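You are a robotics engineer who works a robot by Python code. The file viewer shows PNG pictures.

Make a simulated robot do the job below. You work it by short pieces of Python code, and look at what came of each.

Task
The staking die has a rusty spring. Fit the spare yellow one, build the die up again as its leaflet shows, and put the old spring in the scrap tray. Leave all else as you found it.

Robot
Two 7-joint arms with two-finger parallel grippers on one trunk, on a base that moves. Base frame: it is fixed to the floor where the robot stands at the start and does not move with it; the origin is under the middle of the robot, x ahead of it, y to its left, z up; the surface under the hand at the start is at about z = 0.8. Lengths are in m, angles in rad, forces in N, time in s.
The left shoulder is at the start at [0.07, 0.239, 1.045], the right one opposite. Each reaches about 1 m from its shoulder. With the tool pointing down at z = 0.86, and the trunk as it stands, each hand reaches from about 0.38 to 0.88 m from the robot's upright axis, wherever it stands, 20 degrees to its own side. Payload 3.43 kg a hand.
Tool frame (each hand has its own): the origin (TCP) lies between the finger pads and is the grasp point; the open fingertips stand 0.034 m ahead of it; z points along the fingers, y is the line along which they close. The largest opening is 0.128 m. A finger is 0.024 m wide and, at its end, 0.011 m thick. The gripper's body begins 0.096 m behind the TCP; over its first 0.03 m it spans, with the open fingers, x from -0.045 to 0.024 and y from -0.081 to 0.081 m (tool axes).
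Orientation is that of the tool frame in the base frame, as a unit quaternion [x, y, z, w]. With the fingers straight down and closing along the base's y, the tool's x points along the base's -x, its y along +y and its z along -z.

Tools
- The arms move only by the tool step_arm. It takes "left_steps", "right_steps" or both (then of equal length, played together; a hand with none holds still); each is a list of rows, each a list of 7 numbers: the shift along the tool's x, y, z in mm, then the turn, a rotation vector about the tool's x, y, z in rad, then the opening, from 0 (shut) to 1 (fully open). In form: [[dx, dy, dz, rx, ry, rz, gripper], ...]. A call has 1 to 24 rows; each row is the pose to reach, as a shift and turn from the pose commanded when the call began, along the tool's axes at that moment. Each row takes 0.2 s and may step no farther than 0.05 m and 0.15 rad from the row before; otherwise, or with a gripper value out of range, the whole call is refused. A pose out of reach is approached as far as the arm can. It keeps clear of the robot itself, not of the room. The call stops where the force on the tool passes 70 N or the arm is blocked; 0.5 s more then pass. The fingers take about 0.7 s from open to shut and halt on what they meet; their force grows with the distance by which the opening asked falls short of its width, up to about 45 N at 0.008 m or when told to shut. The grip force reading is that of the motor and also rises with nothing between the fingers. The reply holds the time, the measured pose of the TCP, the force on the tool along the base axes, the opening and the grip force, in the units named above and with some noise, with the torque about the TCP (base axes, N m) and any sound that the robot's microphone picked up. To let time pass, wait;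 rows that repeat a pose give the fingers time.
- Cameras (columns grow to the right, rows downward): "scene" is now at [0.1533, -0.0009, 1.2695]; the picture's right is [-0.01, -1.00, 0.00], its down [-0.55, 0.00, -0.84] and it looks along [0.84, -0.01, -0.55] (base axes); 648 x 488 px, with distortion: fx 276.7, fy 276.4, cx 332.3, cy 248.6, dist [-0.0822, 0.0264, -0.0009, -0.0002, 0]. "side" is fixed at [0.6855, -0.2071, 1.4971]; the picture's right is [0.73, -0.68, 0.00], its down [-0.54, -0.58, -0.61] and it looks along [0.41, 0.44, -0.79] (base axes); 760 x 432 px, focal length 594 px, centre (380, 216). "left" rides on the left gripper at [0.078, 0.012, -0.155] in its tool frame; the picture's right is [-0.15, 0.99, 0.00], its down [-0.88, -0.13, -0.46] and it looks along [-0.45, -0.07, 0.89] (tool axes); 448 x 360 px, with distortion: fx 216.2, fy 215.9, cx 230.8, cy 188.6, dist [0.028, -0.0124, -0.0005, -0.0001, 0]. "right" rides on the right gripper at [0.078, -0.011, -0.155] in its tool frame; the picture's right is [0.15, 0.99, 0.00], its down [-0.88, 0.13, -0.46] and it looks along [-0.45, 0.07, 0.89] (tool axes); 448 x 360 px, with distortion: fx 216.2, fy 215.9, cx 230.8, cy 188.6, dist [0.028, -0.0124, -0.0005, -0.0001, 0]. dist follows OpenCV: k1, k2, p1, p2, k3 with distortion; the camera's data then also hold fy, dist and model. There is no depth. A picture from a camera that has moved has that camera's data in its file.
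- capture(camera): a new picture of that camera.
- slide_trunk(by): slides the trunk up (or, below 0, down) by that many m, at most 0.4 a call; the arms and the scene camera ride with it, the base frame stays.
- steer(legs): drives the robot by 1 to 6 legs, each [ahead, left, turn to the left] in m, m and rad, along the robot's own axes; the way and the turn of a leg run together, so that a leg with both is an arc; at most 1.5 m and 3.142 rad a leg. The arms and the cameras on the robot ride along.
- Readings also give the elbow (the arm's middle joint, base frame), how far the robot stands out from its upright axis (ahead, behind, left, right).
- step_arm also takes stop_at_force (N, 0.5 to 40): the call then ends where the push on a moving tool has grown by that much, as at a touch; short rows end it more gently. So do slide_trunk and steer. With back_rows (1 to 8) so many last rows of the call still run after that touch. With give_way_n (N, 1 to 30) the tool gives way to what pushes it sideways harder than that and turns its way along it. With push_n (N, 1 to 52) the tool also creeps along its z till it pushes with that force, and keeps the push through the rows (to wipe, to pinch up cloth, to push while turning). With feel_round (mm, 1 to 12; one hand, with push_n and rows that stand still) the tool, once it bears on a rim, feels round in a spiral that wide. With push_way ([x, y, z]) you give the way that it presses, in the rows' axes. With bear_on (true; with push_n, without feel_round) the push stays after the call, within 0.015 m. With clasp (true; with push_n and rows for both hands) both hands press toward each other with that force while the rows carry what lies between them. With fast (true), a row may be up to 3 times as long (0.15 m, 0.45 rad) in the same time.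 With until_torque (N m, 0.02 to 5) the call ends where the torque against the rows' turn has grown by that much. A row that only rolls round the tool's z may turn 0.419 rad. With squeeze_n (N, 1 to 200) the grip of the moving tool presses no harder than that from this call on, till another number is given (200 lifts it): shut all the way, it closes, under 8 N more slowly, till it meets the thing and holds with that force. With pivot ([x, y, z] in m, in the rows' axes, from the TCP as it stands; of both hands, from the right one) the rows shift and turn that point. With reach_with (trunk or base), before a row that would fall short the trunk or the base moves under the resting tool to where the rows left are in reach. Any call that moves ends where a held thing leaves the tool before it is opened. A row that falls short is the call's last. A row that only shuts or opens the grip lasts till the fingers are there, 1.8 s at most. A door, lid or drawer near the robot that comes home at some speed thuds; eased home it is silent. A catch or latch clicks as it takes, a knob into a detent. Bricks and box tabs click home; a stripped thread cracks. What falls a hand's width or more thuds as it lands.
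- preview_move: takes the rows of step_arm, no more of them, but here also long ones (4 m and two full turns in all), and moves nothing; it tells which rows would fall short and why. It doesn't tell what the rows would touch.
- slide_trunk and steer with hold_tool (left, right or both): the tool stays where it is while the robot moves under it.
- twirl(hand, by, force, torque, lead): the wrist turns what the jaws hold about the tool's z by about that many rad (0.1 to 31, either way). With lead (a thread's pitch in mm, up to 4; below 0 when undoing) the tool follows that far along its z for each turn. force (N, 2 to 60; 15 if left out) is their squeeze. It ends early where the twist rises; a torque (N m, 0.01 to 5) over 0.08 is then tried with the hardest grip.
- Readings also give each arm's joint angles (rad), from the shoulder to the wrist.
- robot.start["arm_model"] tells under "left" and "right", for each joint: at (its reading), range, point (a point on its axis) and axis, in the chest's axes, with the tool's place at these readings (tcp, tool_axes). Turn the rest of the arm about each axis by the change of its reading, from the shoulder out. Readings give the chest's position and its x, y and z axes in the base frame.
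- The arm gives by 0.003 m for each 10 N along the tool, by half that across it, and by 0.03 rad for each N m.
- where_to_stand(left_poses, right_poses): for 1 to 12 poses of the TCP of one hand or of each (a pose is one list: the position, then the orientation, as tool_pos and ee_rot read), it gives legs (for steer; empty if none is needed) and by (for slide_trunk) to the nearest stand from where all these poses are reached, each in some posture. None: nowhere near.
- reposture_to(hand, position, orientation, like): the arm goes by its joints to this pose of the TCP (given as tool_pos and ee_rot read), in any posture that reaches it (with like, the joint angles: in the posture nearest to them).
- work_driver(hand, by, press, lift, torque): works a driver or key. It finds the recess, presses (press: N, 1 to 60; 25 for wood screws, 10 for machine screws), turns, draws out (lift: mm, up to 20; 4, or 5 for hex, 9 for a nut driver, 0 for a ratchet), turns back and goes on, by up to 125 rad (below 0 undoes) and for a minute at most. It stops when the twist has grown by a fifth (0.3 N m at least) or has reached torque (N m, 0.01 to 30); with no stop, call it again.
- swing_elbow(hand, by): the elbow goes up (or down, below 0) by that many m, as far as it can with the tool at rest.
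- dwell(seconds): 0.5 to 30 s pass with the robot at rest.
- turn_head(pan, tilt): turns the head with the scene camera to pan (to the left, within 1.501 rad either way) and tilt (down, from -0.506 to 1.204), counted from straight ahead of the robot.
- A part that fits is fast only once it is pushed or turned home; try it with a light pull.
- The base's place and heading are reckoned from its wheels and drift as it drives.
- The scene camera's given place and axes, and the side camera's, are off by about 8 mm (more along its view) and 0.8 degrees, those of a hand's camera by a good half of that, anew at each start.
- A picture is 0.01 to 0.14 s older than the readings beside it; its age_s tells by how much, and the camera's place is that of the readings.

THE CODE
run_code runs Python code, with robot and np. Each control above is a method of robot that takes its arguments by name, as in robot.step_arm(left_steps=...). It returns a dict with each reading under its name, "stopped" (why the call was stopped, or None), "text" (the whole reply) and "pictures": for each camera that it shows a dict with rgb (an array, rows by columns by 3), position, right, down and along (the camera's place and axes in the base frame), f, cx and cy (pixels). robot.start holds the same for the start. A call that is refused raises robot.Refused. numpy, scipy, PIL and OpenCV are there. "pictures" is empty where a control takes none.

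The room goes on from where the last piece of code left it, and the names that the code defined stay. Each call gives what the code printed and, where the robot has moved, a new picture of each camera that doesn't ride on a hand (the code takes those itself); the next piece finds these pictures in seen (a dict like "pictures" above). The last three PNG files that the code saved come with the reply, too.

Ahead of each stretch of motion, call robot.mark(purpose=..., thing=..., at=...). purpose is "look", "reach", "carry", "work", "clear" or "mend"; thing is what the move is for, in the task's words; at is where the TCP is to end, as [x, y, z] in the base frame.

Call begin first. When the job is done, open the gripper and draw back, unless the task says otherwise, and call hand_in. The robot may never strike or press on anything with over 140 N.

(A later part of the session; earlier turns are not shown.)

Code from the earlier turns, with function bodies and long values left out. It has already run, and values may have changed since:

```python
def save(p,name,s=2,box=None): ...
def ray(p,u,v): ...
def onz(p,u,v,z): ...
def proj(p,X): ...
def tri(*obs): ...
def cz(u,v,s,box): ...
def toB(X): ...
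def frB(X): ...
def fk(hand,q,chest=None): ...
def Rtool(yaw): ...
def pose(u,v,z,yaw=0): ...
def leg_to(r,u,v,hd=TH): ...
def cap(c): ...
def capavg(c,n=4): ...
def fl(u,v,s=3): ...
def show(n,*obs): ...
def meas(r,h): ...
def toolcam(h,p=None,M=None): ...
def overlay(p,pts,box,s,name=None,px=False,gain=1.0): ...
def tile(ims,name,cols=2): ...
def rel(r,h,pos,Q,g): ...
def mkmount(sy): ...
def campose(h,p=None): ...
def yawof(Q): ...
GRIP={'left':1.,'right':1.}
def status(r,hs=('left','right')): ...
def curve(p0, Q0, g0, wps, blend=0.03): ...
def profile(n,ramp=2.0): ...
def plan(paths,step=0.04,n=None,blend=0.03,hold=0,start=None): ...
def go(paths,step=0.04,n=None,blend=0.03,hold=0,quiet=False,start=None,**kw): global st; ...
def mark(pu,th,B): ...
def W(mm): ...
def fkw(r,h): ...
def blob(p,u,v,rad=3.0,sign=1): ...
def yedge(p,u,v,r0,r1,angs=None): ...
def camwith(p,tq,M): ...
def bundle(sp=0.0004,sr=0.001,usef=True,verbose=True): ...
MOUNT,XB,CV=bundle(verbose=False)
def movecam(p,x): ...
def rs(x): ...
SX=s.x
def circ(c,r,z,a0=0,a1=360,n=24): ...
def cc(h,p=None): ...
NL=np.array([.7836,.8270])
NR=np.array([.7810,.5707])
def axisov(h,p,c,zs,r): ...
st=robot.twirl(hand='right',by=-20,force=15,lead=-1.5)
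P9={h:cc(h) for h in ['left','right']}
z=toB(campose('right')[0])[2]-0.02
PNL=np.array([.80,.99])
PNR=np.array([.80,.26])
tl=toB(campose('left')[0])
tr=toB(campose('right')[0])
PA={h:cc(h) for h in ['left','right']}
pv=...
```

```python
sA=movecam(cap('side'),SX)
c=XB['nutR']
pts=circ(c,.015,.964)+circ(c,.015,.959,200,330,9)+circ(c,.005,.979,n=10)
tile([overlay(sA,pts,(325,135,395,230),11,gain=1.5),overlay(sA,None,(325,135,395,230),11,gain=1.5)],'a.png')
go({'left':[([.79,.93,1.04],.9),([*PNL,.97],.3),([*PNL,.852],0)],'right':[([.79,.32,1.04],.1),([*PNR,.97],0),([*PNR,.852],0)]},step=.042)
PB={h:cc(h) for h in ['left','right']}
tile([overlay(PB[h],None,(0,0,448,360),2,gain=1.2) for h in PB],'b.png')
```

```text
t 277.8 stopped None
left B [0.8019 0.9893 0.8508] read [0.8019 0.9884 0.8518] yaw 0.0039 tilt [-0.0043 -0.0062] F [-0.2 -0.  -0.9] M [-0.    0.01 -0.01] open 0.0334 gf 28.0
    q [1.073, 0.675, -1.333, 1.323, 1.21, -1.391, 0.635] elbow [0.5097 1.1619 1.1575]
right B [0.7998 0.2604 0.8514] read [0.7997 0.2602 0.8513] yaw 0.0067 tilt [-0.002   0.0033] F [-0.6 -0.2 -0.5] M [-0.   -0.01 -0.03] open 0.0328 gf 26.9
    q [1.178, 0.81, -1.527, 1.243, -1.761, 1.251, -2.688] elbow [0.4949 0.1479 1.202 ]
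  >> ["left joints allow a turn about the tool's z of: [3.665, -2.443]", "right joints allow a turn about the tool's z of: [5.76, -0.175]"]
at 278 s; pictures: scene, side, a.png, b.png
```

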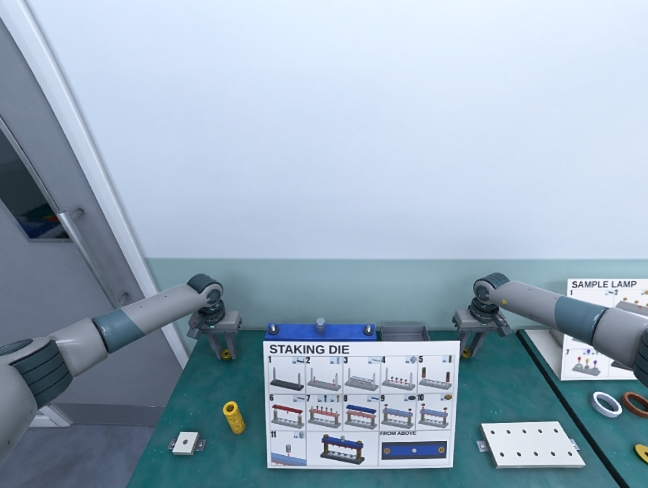

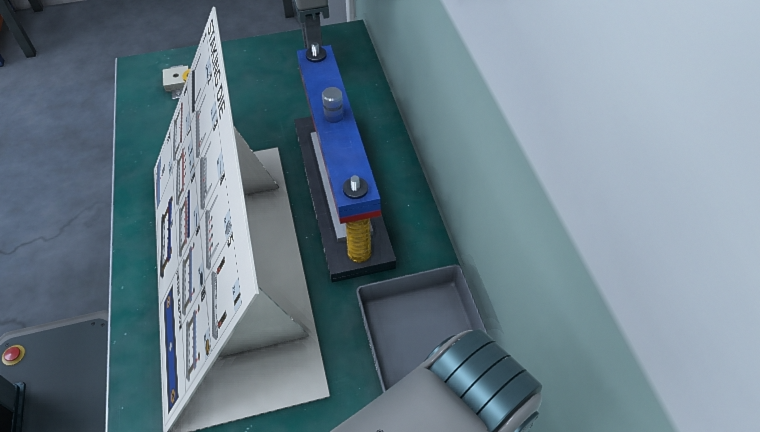

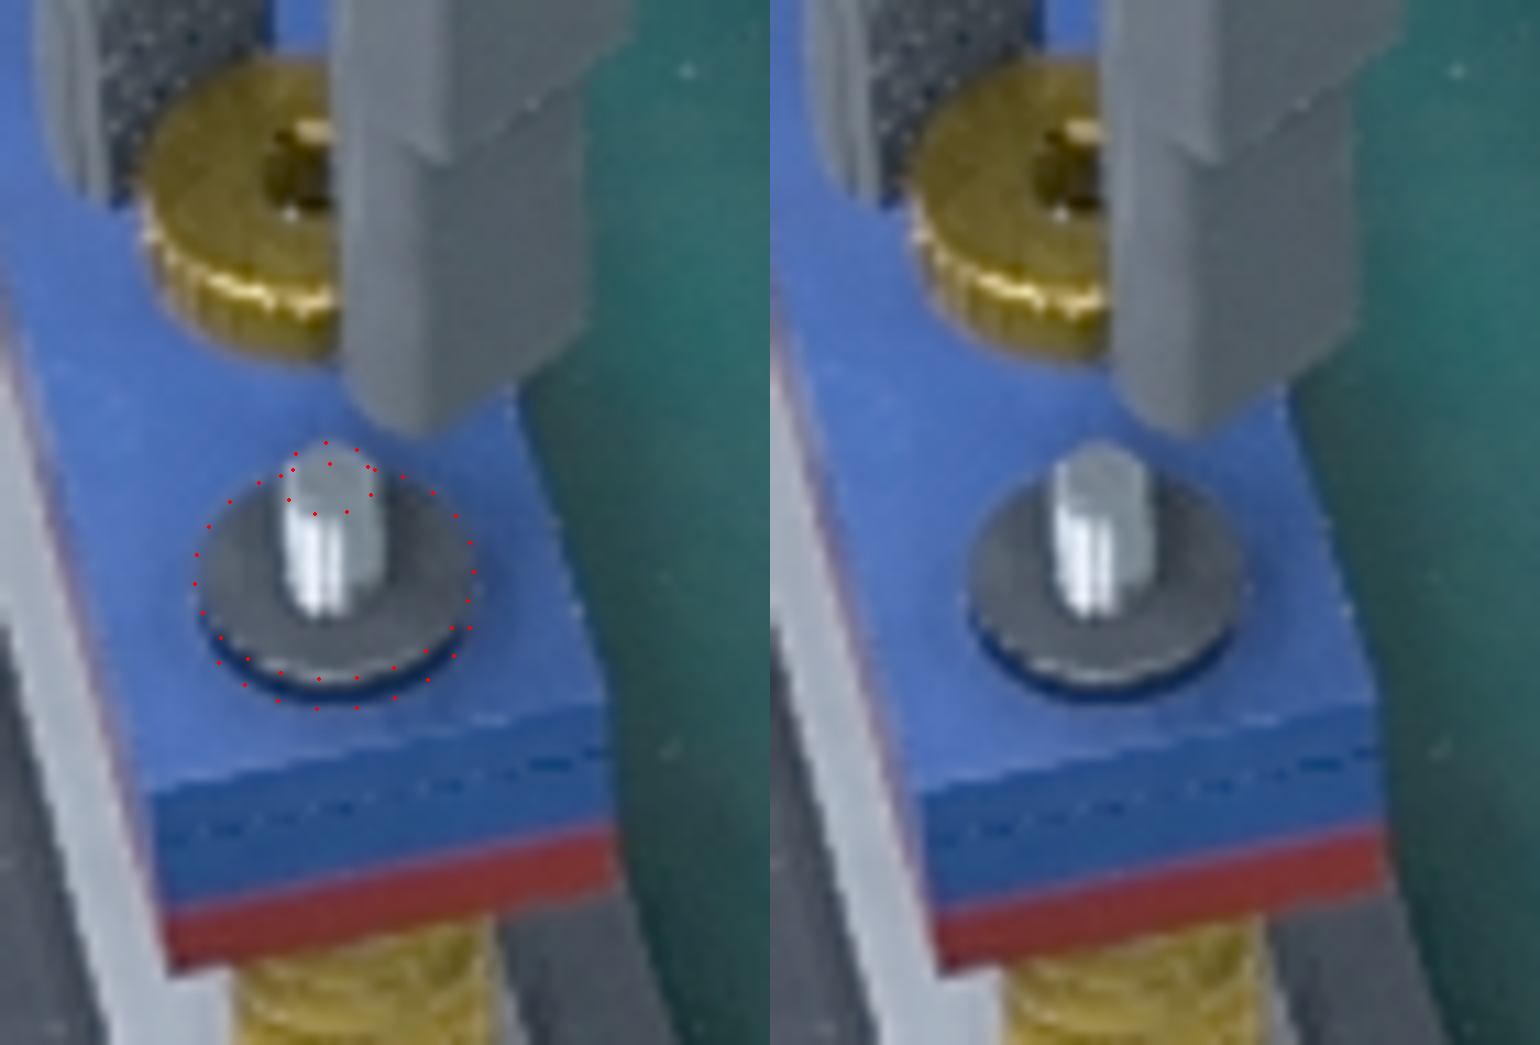

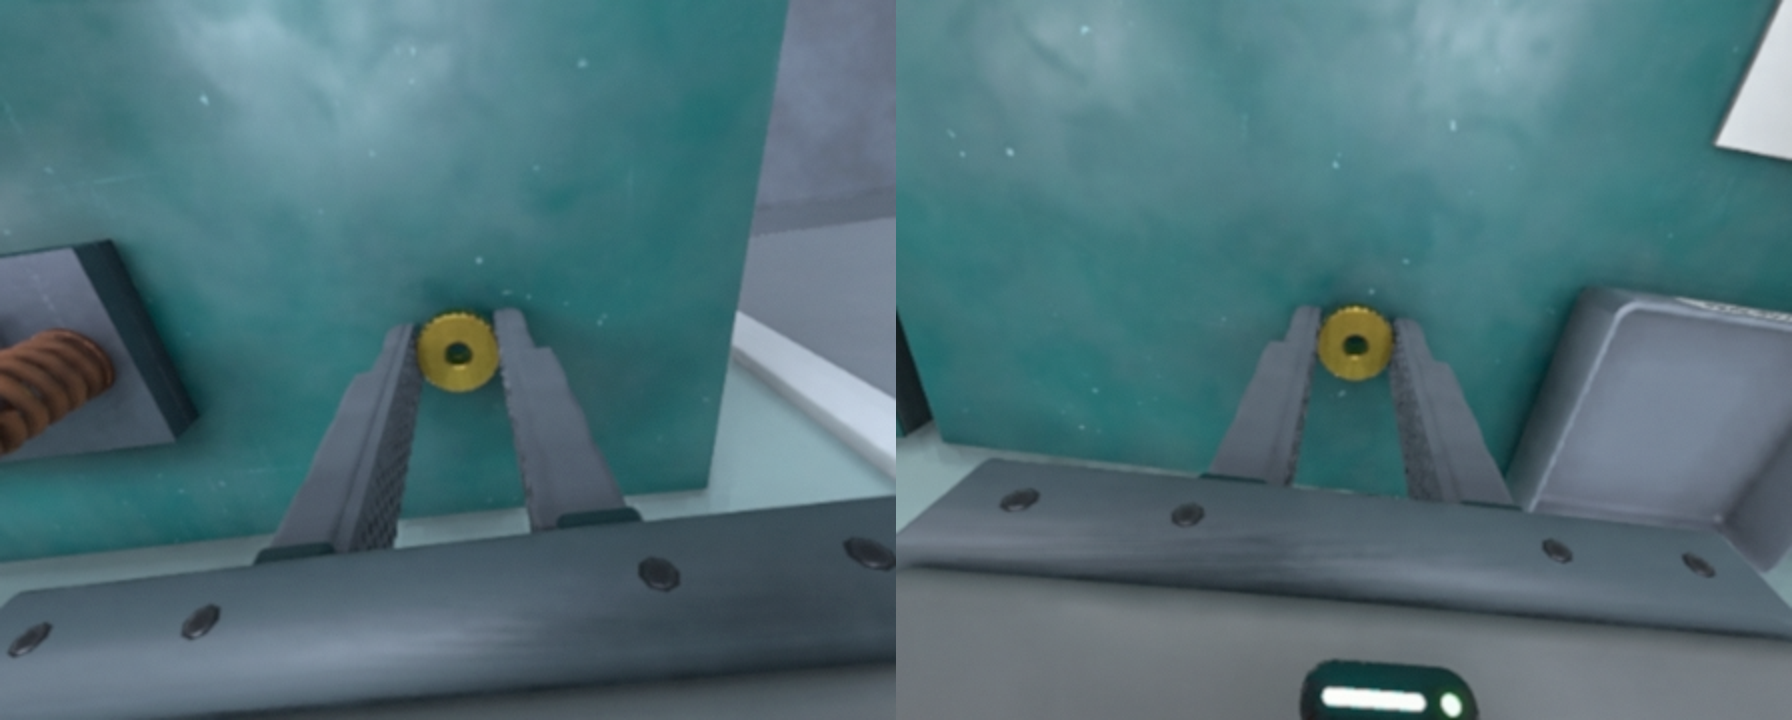

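```python
go({'left':[([*PNL,.826],0)],'right':[([*PNR,.826],0)]},n=8,stop_at_force=4)
PC={h:cc(h) for h in ['left','right']}
tile([overlay(PC[h],None,(170,120,300,215),6,gain=1.4) for h in PC],'a.png')
```

```text
t 279.5 stopped stopped in row 6 (right hand): the force on the tool changed by as much as was asked; the commanded pose now lies on the row's line, as far along as the tool got
left B [0.802  0.9888 0.8409] read [0.8019 0.9896 0.8388] yaw -0.0024 tilt [0.005  0.0046] F [-0.6 -0.2 -0.3] M [-0.02  0.01  0.  ] open 0.0334 gf 27.7
    q [1.059, 0.665, -1.332, 1.297, 1.215, -1.381, 0.609] elbow [0.5111 1.1542 1.1548]
right B [0.8013 0.2596 0.8383] read [0.7995 0.2597 0.8389] yaw -0.0015 tilt [-0.0006 -0.0081] F [-0.8  0.2 -1. ] M [-0.01 -0.03 -0.01] open 0.0328 gf 26.2
    q [1.159, 0.799, -1.524, 1.215, -1.756, 1.232, -2.698] elbow [0.492  0.1501 1.194 ]
  >> ["left joints allow a turn about the tool's z of: [3.665, -2.443]", "right joints allow a turn about the tool's z of: [5.76, -0.175]", "stopped in row 6 (right hand): the force on the tool changed by as much as was asked; the commanded pose now lies on the row's line, as far along as the tool got"]
at 279 s; pictures: scene, side, a.png
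```

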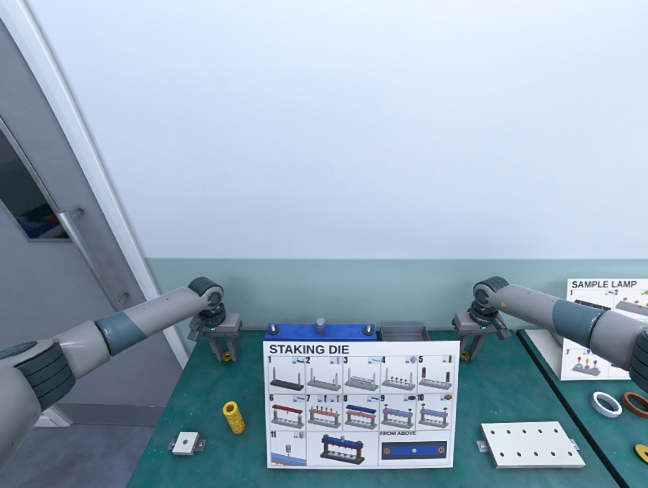

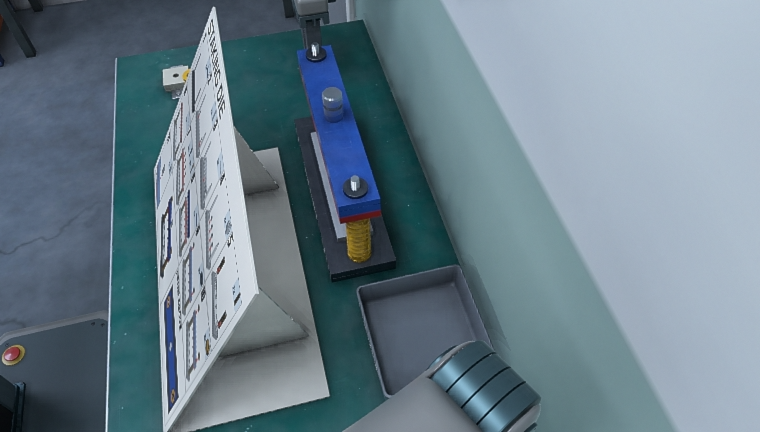

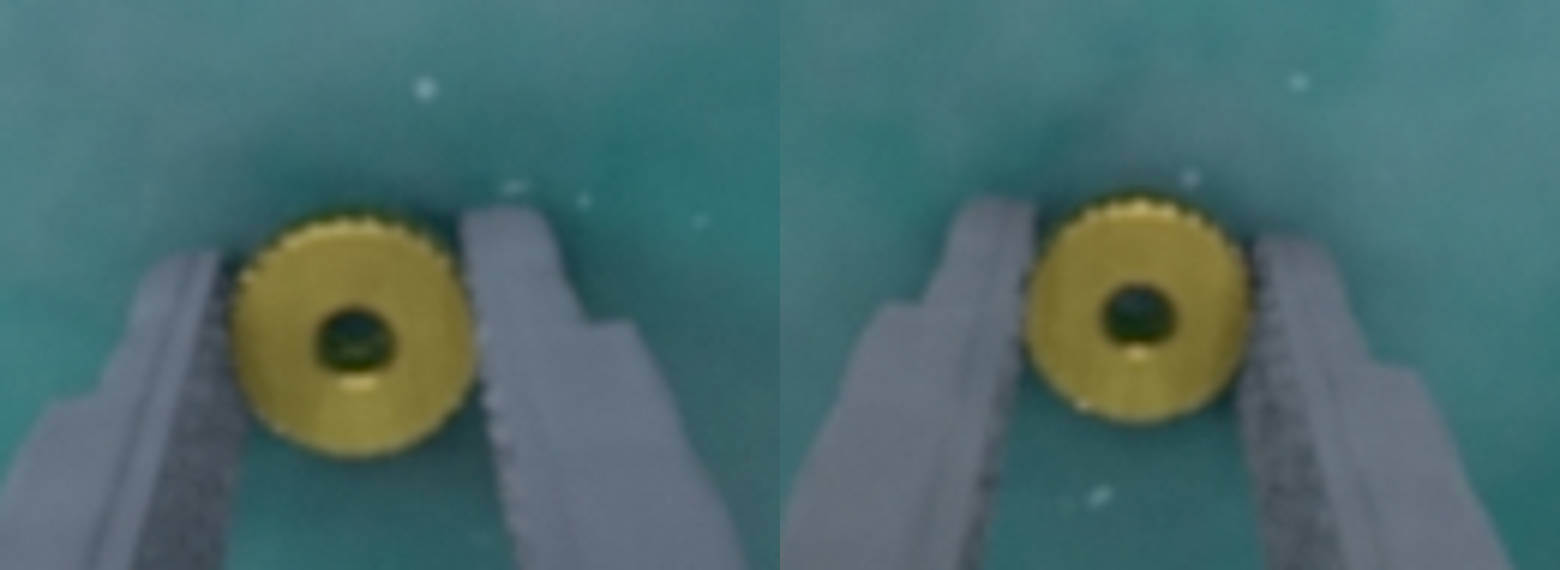

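```python
def nudge(seq,quiet=False,**kw):
    # seq: hand -> list of (dB in mm [u,v,z], dyaw, grip), from the commanded pose
    global st
    rows={}
    for h,L_ in seq.items():
        t,Q=campose(h);rr=[]
        for d,w,g in L_:
            w=np.array([0,0,w]) if np.isscalar(w) else np.array(w)
            rr.append([float(a) for a in list(Q.inv().apply(frB(np.array(d,float))))+list(Q.inv().apply(frB(w)))+[g]])
        rows[h+'_steps']=rr;GRIP[h]=L_[-1][2]
    st=robot.step_arm(**rows,**kw)
    if not quiet: status(st,tuple(seq))
    return st
mark('clear','the two nuts',[*PNL,.87])
nudge({'left':[([0,0,-2],0,0),([0,0,-2],0,W(46))],'right':[([0,0,-.5],0,0),([0,0,-.5],0,W(46))]})
PD={h:cc(h) for h in ['left','right']}
NUTPOSE={h:campose(h) for h in PD}
mark('reach','the two washers',[*NL,.995])
go({'left':[([*PNL,.96],-.3,W(46)),([.79,.94,1.045],-1.0),([*NL,1.04],-1.57,W(42)),([*NL,1.022],-1.57)],'right':[([*PNR,.97],0,W(46)),([.795,.32,1.045],-.3),([*NR,1.045],-1.57,W(42)),([*NR,1.022],-1.57)]},step=.043,blend=.025)
PE={h:cc(h) for h in ['left','right']}
tile([overlay(PD[h],None,(170,120,300,215),6,gain=1.4) for h in PD]+[overlay(PE[h],circ(c,.015,.964)+circ(c,.005,.979,n=10),(170,120,300,215),6,gain=1.4) for h,c in [('left',NL),('right',NR)]],'a.png')
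```

```text
t 280.1 stopped None
left B [0.8034 0.9891 0.8379] read [0.8011 0.9894 0.837 ] yaw -0.0029 tilt [0.0048 0.004 ] F [-0.6 -0.4  0. ] M [0.   0.   0.01] open 0.0462 gf 0.1
    q [1.058, 0.663, -1.332, 1.292, 1.213, -1.377, 0.607] elbow [0.5102 1.1547 1.1522]
right B [0.8017 0.2594 0.838 ] read [0.7998 0.2595 0.838 ] yaw -0.0020 tilt [ 0.0012 -0.0058] F [ 0.4 -1.2  0.7] M [ 0.01 -0.03  0.01] open 0.0458 gf 0.1
    q [1.157, 0.799, -1.524, 1.211, -1.754, 1.23, -2.7] elbow [0.4951 0.1535 1.1921]
  >> ["left joints allow a turn about the tool's z of: [3.665, -2.443]", "right joints allow a turn about the tool's z of: [5.76, -0.175]"]
t 284.6 stopped None
left B [0.7781 0.825  1.0215] read [0.7793 0.8271 1.0219] yaw -1.5723 tilt [ 0.0001 -0.0012] F [ 0.2 -0.1 -0.3] M [ 0.03  0.03 -0.05] open 0.0422 gf 0.1
    q [1.344, 0.518, -1.379, 1.588, 1.37, -1.649, -0.531] elbow [0.5742 1.0968 1.2413]
right B [0.7782 0.5696 1.0203] read [0.7794 0.5704 1.0214] yaw -1.5672 tilt [0.0001 0.0011] F [ 0.1  1.2 -0.4] M [ 0.02  0.01 -0.02] open 0.042 gf 0.0
    q [1.382, 0.438, -1.442, 1.562, -1.749, 1.614, -0.463] elbow [0.5944 0.2826 1.2544]
  >> ["left joints allow a turn about the tool's z of: [2.443, -3.665]", "right joints allow a turn about the tool's z of: [3.491, -2.443]"]
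at 285 s; pictures: scene, side, a.png
```

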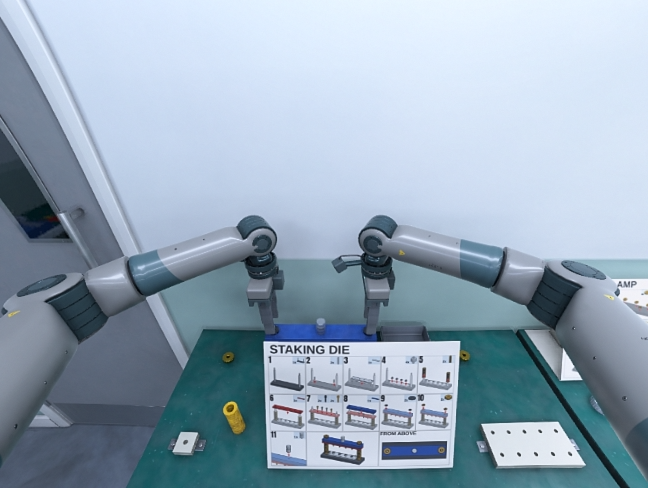

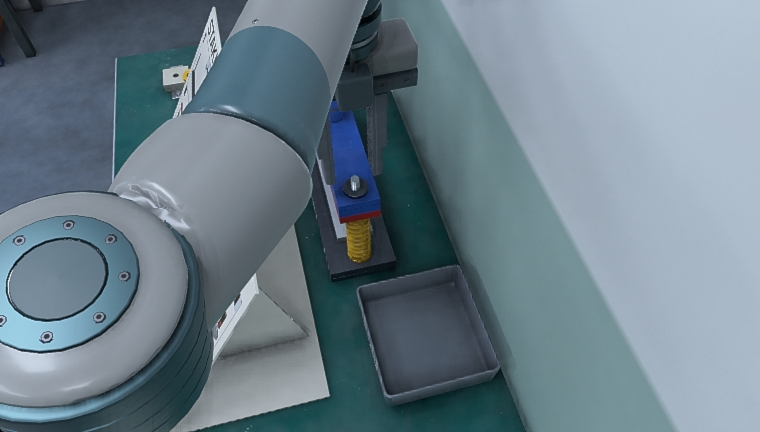

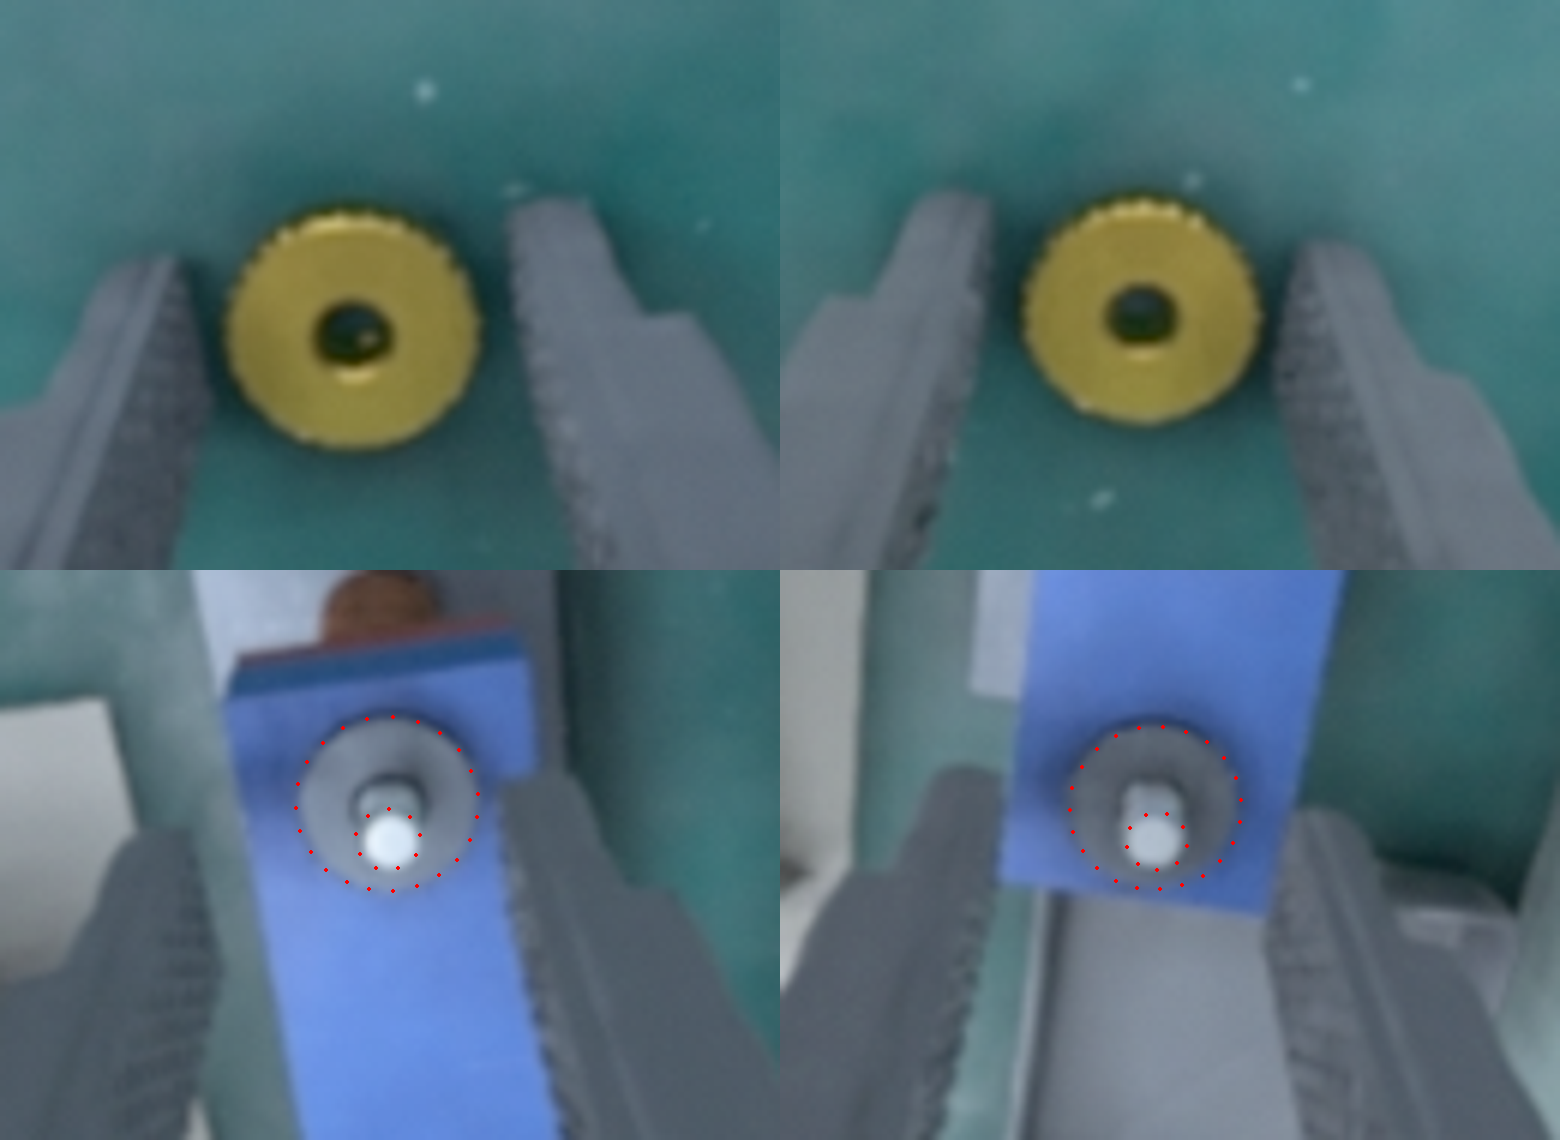

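```python
go({'left':[([*NL,1.008],-1.57),([*NL,.988],-1.57)],'right':[([*NR,1.007],-1.57),([*NR,.987],-1.57)]},n=10,blend=.005,stop_at_force=3)
PF={h:cc(h) for h in ['left','right']}
def toolov(h,p,z,r,box=(170,120,300,215),s=6,r2=None,zc=None,gain=1.4):
    q=toolcam(h,p);pts=[[r*np.cos(a),r*np.sin(a),z] for a in np.radians(np.arange(0,360,15))]+[[0,0,z]]
    if r2: pts+=[[r2*np.cos(a),r2*np.sin(a),zc] for a in np.radians(np.arange(0,360,40))]
    return overlay(q,pts,box,s,gain=gain)
tile([toolov(h,PF[h],.0305,.015,r2=.005,zc=.015) for h in PF],'a.png')
```

```text
t 287.4 stopped stopped in row 10 (right hand): the force on the tool changed by as much as was asked; the commanded pose now lies on the row's line, as far along as the tool got
left B [0.7857 0.8274 0.9904] read [0.7855 0.8277 0.9909] yaw -1.5702 tilt [-0.0012 -0.0014] F [ 0.4 -0.9  0.4] M [ 0.01  0.03 -0.02] open 0.0422 gf 0.1
    q [1.304, 0.511, -1.393, 1.546, 1.332, -1.606, -0.564] elbow [0.573  1.0989 1.2236]
right B [0.7834 0.572  0.9899] read [0.782  0.5727 0.9898] yaw -1.5656 tilt [-0.0021  0.001 ] F [-0.4 -1.5  1. ] M [-0.01  0.06 -0.02] open 0.042 gf 0.1
    q [1.344, 0.428, -1.461, 1.529, -1.784, 1.574, -0.482] elbow [0.5896 0.2878 1.2328]
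  >> ["left joints allow a turn about the tool's z of: [2.443, -3.665]", "right joints allow a turn about the tool's z of: [3.665, -2.443]", "stopped in row 10 (right hand): the force on the tool changed by as much as was asked; the commanded pose now lies on the row's line, as far along as the tool got"]
at 287 s; pictures: scene, side, a.png
```

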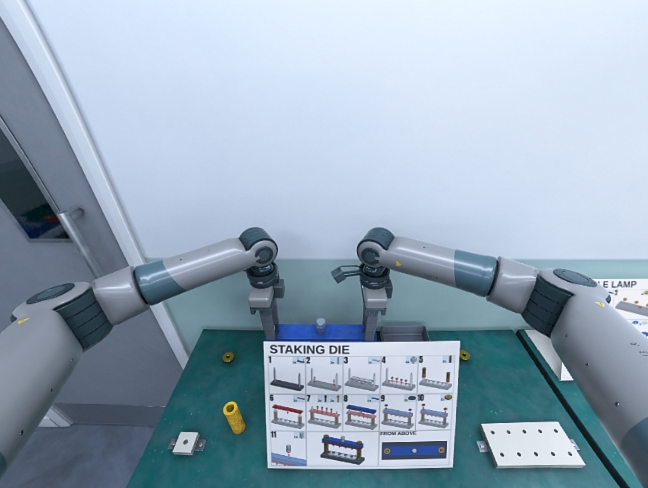

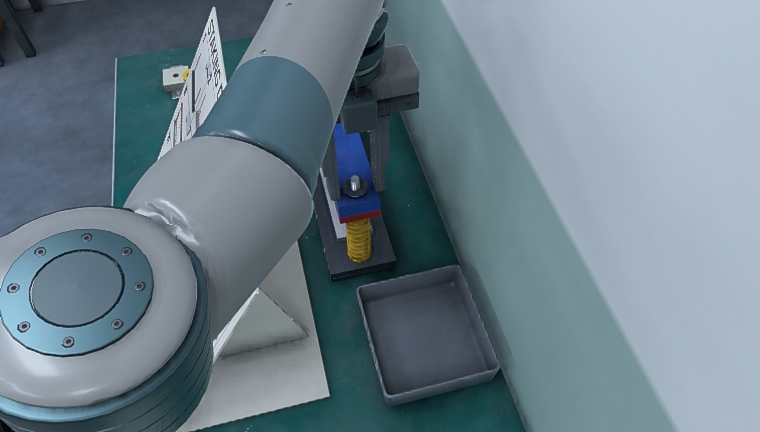

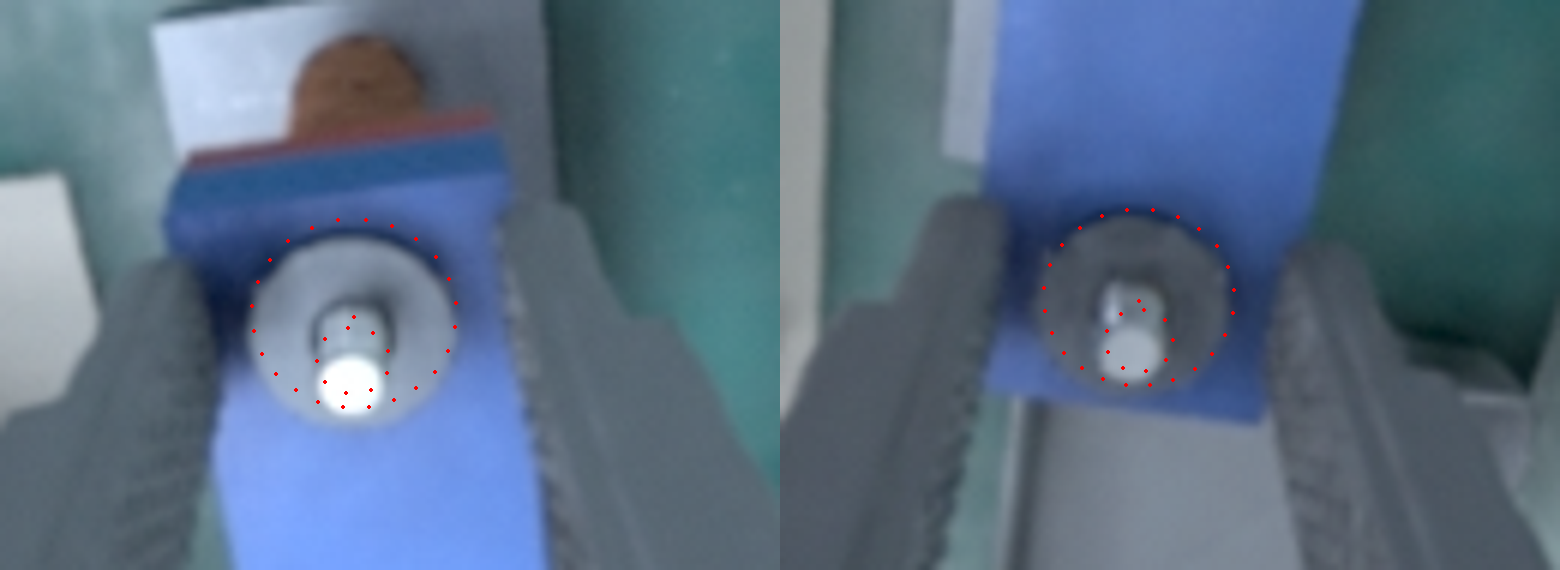

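```python
nudge({'left':[([0,-.6,-.3],0,W(36)),([0,-.6,-.3],0,0)],'right':[([-.8,0,.3],0,W(36)),([-.8,0,.3],0,0)]},squeeze_n=18)
PG={h:cc(h) for h in ['left','right']}
ims=[toolov(h,PG[h],.0265,.015,r2=.005,zc=.011) for h in PG]
if all(.025<st[h+'_opening']<.032 for h in PG):
    mark('carry','the two washers (to the bench)',[.73,.99,.836])
    nudge({h:[([0,0,z],0,0) for z in (3,9,17,26,33)] for h in PG})
    PH={h:cc(h) for h in ['left','right']}
    ims+=[toolov(h,PH[h],.0265,.015) for h in PG]
tile(ims,'a.png')
```

```text
t 288.6 stopped None
left B [0.7856 0.8272 0.9903] read [0.7854 0.8274 0.9909] yaw -1.5691 tilt [-0.0015 -0.0007] F [-0.5  0.2 -0.2] M [ 0.03  0.01 -0.03] open 0.0292 gf 16.7
    q [1.302, 0.511, -1.393, 1.548, 1.332, -1.606, -0.56] elbow [0.573  1.0989 1.2236]
right B [0.7814 0.5706 0.9906] read [0.7819 0.5726 0.9892] yaw -1.5738 tilt [0.0024 0.0031] F [-0.5 -0.1 -0.6] M [ 0.02 -0.01 -0.01] open 0.0292 gf 16.1
    q [1.344, 0.428, -1.461, 1.527, -1.782, 1.576, -0.476] elbow [0.5896 0.2878 1.2328]
  >> ["left joints allow a turn about the tool's z of: [2.443, -3.665]", "right joints allow a turn about the tool's z of: [3.665, -2.443]"]
t 290.9 stopped None
left B [0.7848 0.8274 1.0232] read [0.7847 0.829  1.0225] yaw -1.5708 tilt [-0.0012  0.0011] F [ 0.  -0.1  0.1] M [-0.03  0.01 -0.02] open 0.0291 gf 15.8
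    q [1.34, 0.513, -1.368, 1.567, 1.365, -1.653, -0.55] elbow [0.5752 1.0974 1.24  ]
right B [0.7802 0.5713 1.0227] read [0.7803 0.5719 1.0227] yaw -1.5721 tilt [0.0022 0.0037] F [-0.2  0.2 -0.6] M [ 0.   -0.02  0.02] open 0.0291 gf 16.3
    q [1.386, 0.433, -1.44, 1.555, -1.745, 1.62, -0.459] elbow [0.5924 0.2877 1.2519]
  >> ["left joints allow a turn about the tool's z of: [2.443, -3.665]", "right joints allow a turn about the tool's z of: [3.491, -2.443]"]
at 291 s; pictures: scene, side, a.png
```

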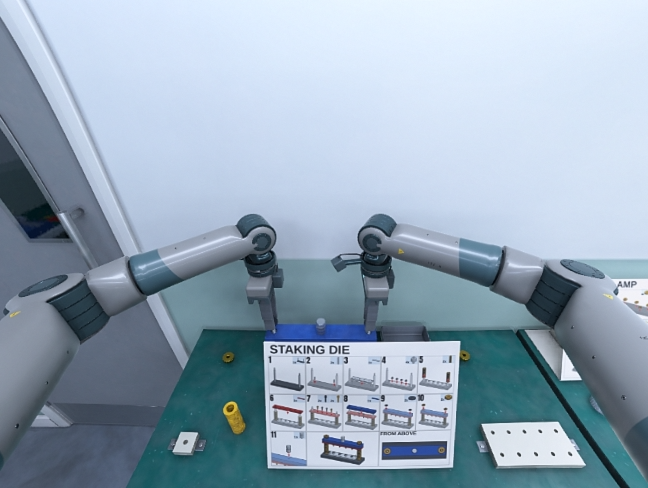

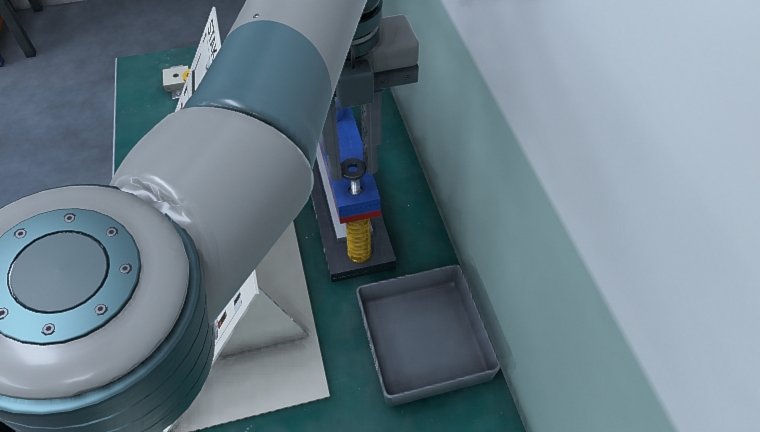

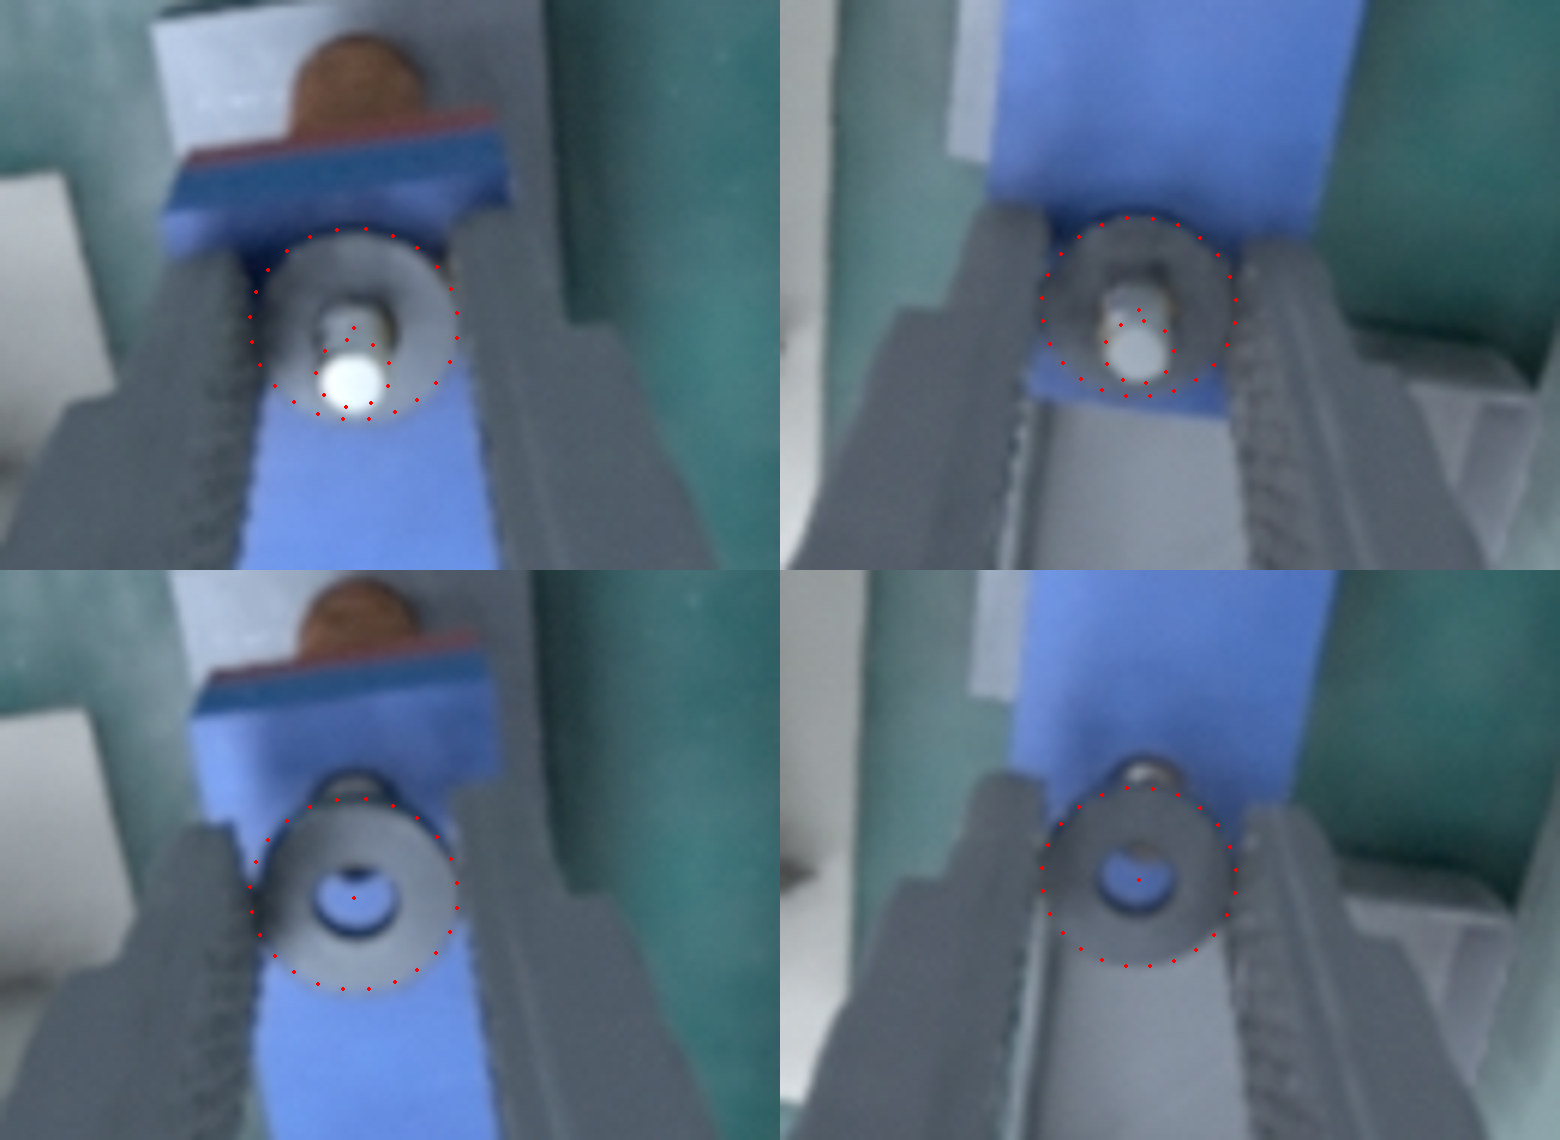

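```python
PWL=np.array([.795,.928]);PWR=np.array([.797,.312])
mark('carry','the two washers (to the bench)',[*PWL,.835])
go({'left':[([.786,.84,1.04],-1.57),([*PWL,1.03],-1.57),([*PWL,.848],-1.57)],'right':[([.783,.56,1.04],-1.57),([*PWR,1.03],-1.57),([*PWR,.848],-1.57)]},step=.04,blend=.035)
go({'left':[([*PWL,.826],-1.57)],'right':[([*PWR,.826],-1.57)]},n=9,stop_at_force=3)
PI={h:cc(h) for h in ['left','right']}
tile([toolov(h,PI[h],.0265,.015,box=(130,70,330,230),s=4) for h in PI],'a.png')
```

```text
t 294.6 stopped None
left B [0.7947 0.9263 0.8482] read [0.7955 0.9277 0.8473] yaw -1.5688 tilt [-0.0004  0.001 ] F [ 0.2  0.2 -1.4] M [ 0.01 -0.04  0.02] open 0.0291 gf 16.3
    q [1.124, 0.607, -1.442, 1.363, 1.232, -1.367, -0.806] elbow [0.529  1.1309 1.166 ]
right B [0.7958 0.3143 0.8481] read [0.7969 0.314  0.8471] yaw -1.5715 tilt [-0.0008 -0.0019] F [ 0.6 -0.8 -0.5] M [ 0.   -0.01  0.  ] open 0.0291 gf 16.2
    q [1.133, 0.757, -1.454, 1.312, -1.836, 1.307, -0.993] elbow [0.5028 0.1657 1.1819]
  >> ["left joints allow a turn about the tool's z of: [2.094, -4.887]", "right joints allow a turn about the tool's z of: [4.014, -1.92]"]
t 296.6 stopped stopped in row 8 (right hand): the force on the tool changed by as much as was asked; the commanded pose now lies on the row's line, as far along as the tool got
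left B [0.794  0.9291 0.8345] read [0.7957 0.93   0.8336] yaw -1.5688 tilt [ 0.0002 -0.0012] F [ 0.3 -0.2  0.2] M [0.02 0.02 0.01] open 0.0291 gf 15.5
    q [1.107, 0.597, -1.442, 1.335, 1.223, -1.349, -0.822] elbow [0.5282 1.129  1.1597]
right B [0.7976 0.3122 0.835 ] read [0.7984 0.3118 0.8332] yaw -1.5718 tilt [ 0.0017 -0.0007] F [0.7 0.  1.3] M [0.02 0.03 0.01] open 0.0291 gf 16.2
    q [1.115, 0.742, -1.456, 1.274, -1.84, 1.286, -1.014] elbow [0.5046 0.1692 1.1755]
  >> ["left joints allow a turn about the tool's z of: [2.094, -4.887]", "right joints allow a turn about the tool's z of: [4.189, -1.92]", "stopped in row 8 (right hand): the force on the tool changed by as much as was asked; the commanded pose now lies on the row's line, as far along as the tool got"]
at 297 s; pictures: scene, side, a.png
```

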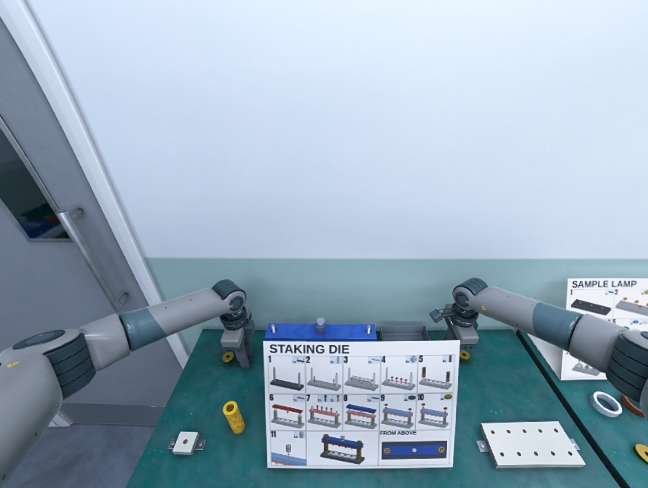

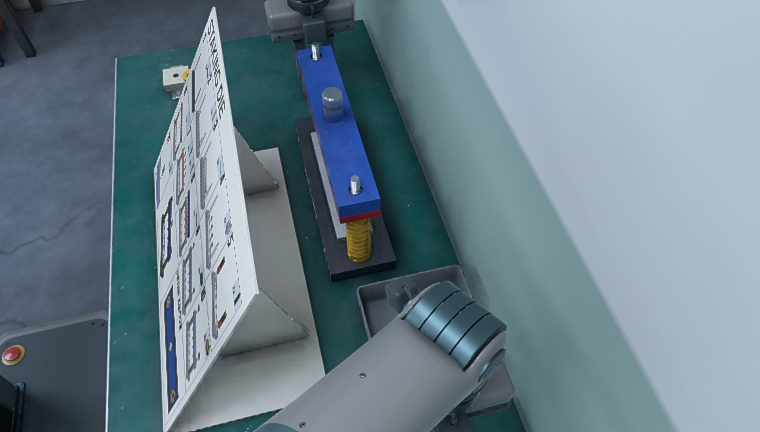

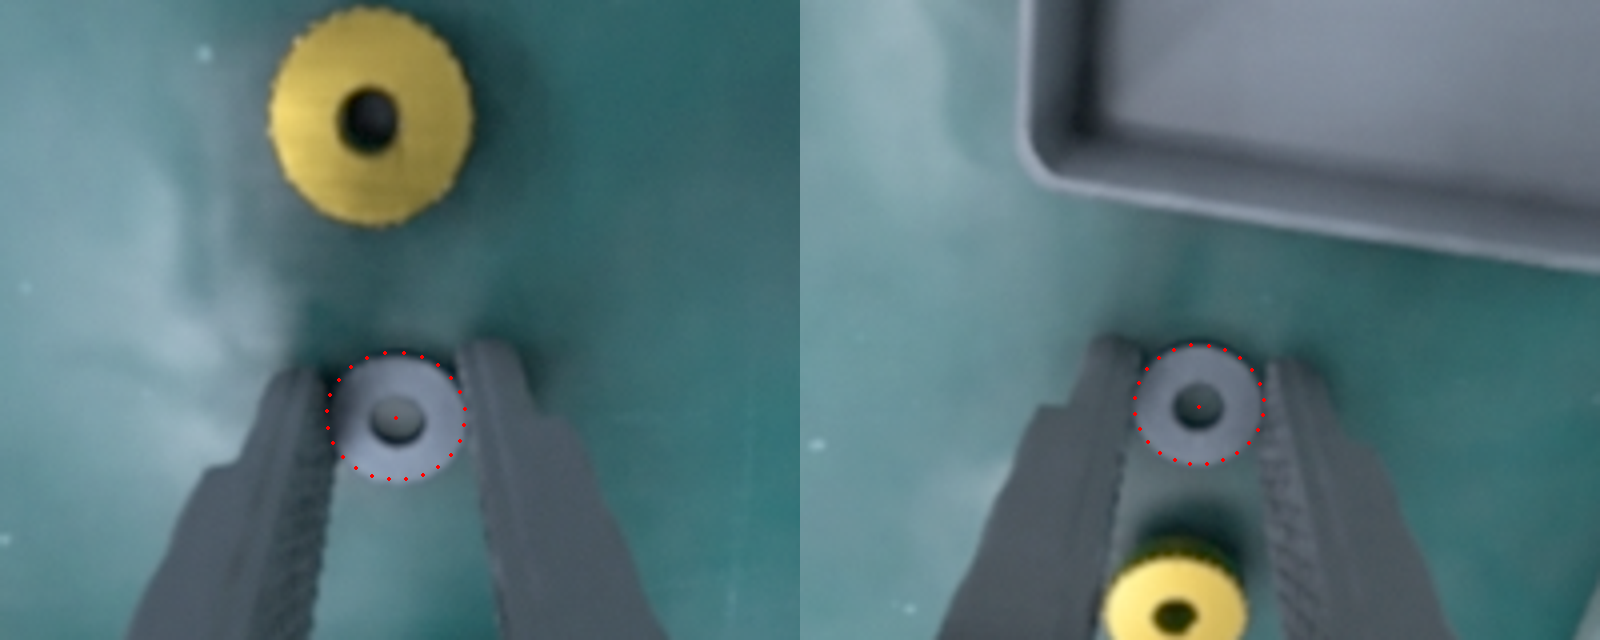

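```python
mark('clear','the two washers',[*PWL,.86])
nudge({h:[([0,0,.3],0,W(42))] for h in ['left','right']})
WPOSE={h:campose(h) for h in PI};PJ={h:cc(h) for h in ['left','right']}
MID=(NL+NR)/2;DYAW=-np.arctan2((NL-NR)[0],(NL-NR)[1]);print(MID,DYAW)
YS=-np.pi/2+DYAW
mark('reach','blue and red plates of the die',[*MID,.9415])
go({'left':[([*PWL,.90],-1.57,W(42)),([.785,.905,1.05],-1.57,W(52))],'right':[([*PWR,1.0],-1.57,W(50)),([.79,.40,1.06],-1.57,W(70)),([*MID,1.06],YS,W(70)),([*MID,1.005],YS,W(70))]},step=.043,blend=.035)
PK={h:cc(h) for h in ['left','right']}
tile([overlay(PK[h],None,(100,0,380,280),3,gain=1.3) for h in PK],'a.png')
```

```text
t 297.2 stopped None
left B [0.7957 0.9283 0.8348] read [0.7952 0.9281 0.8343] yaw -1.5691 tilt [ 0.0016 -0.0017] F [ 0.  -0.4 -0.2] M [ 0.04  0.01 -0.02] open 0.042 gf 0.0
    q [1.107, 0.597, -1.44, 1.335, 1.225, -1.351, -0.822] elbow [0.5318 1.1279 1.1589]
right B [0.7977 0.3109 0.8344] read [0.7986 0.3114 0.8337] yaw -1.5714 tilt [ 0.0019 -0.0021] F [ 0.7 -0.3 -0.7] M [-0.01 -0.02 -0.03] open 0.042 gf 0.0
    q [1.117, 0.744, -1.456, 1.274, -1.838, 1.286, -1.016] elbow [0.5031 0.1701 1.1785]
  >> ["left joints allow a turn about the tool's z of: [2.094, -4.887]", "right joints allow a turn about the tool's z of: [4.189, -1.92]"]
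[0.7823 0.6988] -0.01014401411822878
t 302.2 stopped None
left B [0.7839 0.9056 1.0518] read [0.7843 0.9066 1.0503] yaw -1.5685 tilt [-0.0041  0.001 ] F [-0.1  0.3 -0.3] M [ 0.01 -0.02  0.02] open 0.0517 gf 0.2
    q [1.361, 0.658, -1.326, 1.609, 1.403, -1.684, -0.653] elbow [0.5491 1.1537 1.2549]
right B [0.7834 0.6992 1.0047] read [0.7816 0.7003 1.0035] yaw -1.5761 tilt [-0.0039  0.0013] F [0.3 0.3 0.3] M [-0.    0.01 -0.01] open 0.0701 gf 0.1
    q [1.36, 0.161, -1.447, 1.356, -1.803, 1.609, -0.384] elbow [0.6188 0.3996 1.2373]
  >> ["left joints allow a turn about the tool's z of: [2.269, -3.665]", "right joints allow a turn about the tool's z of: [3.491, -2.618]"]
at 302 s; pictures: scene, side, a.png
```

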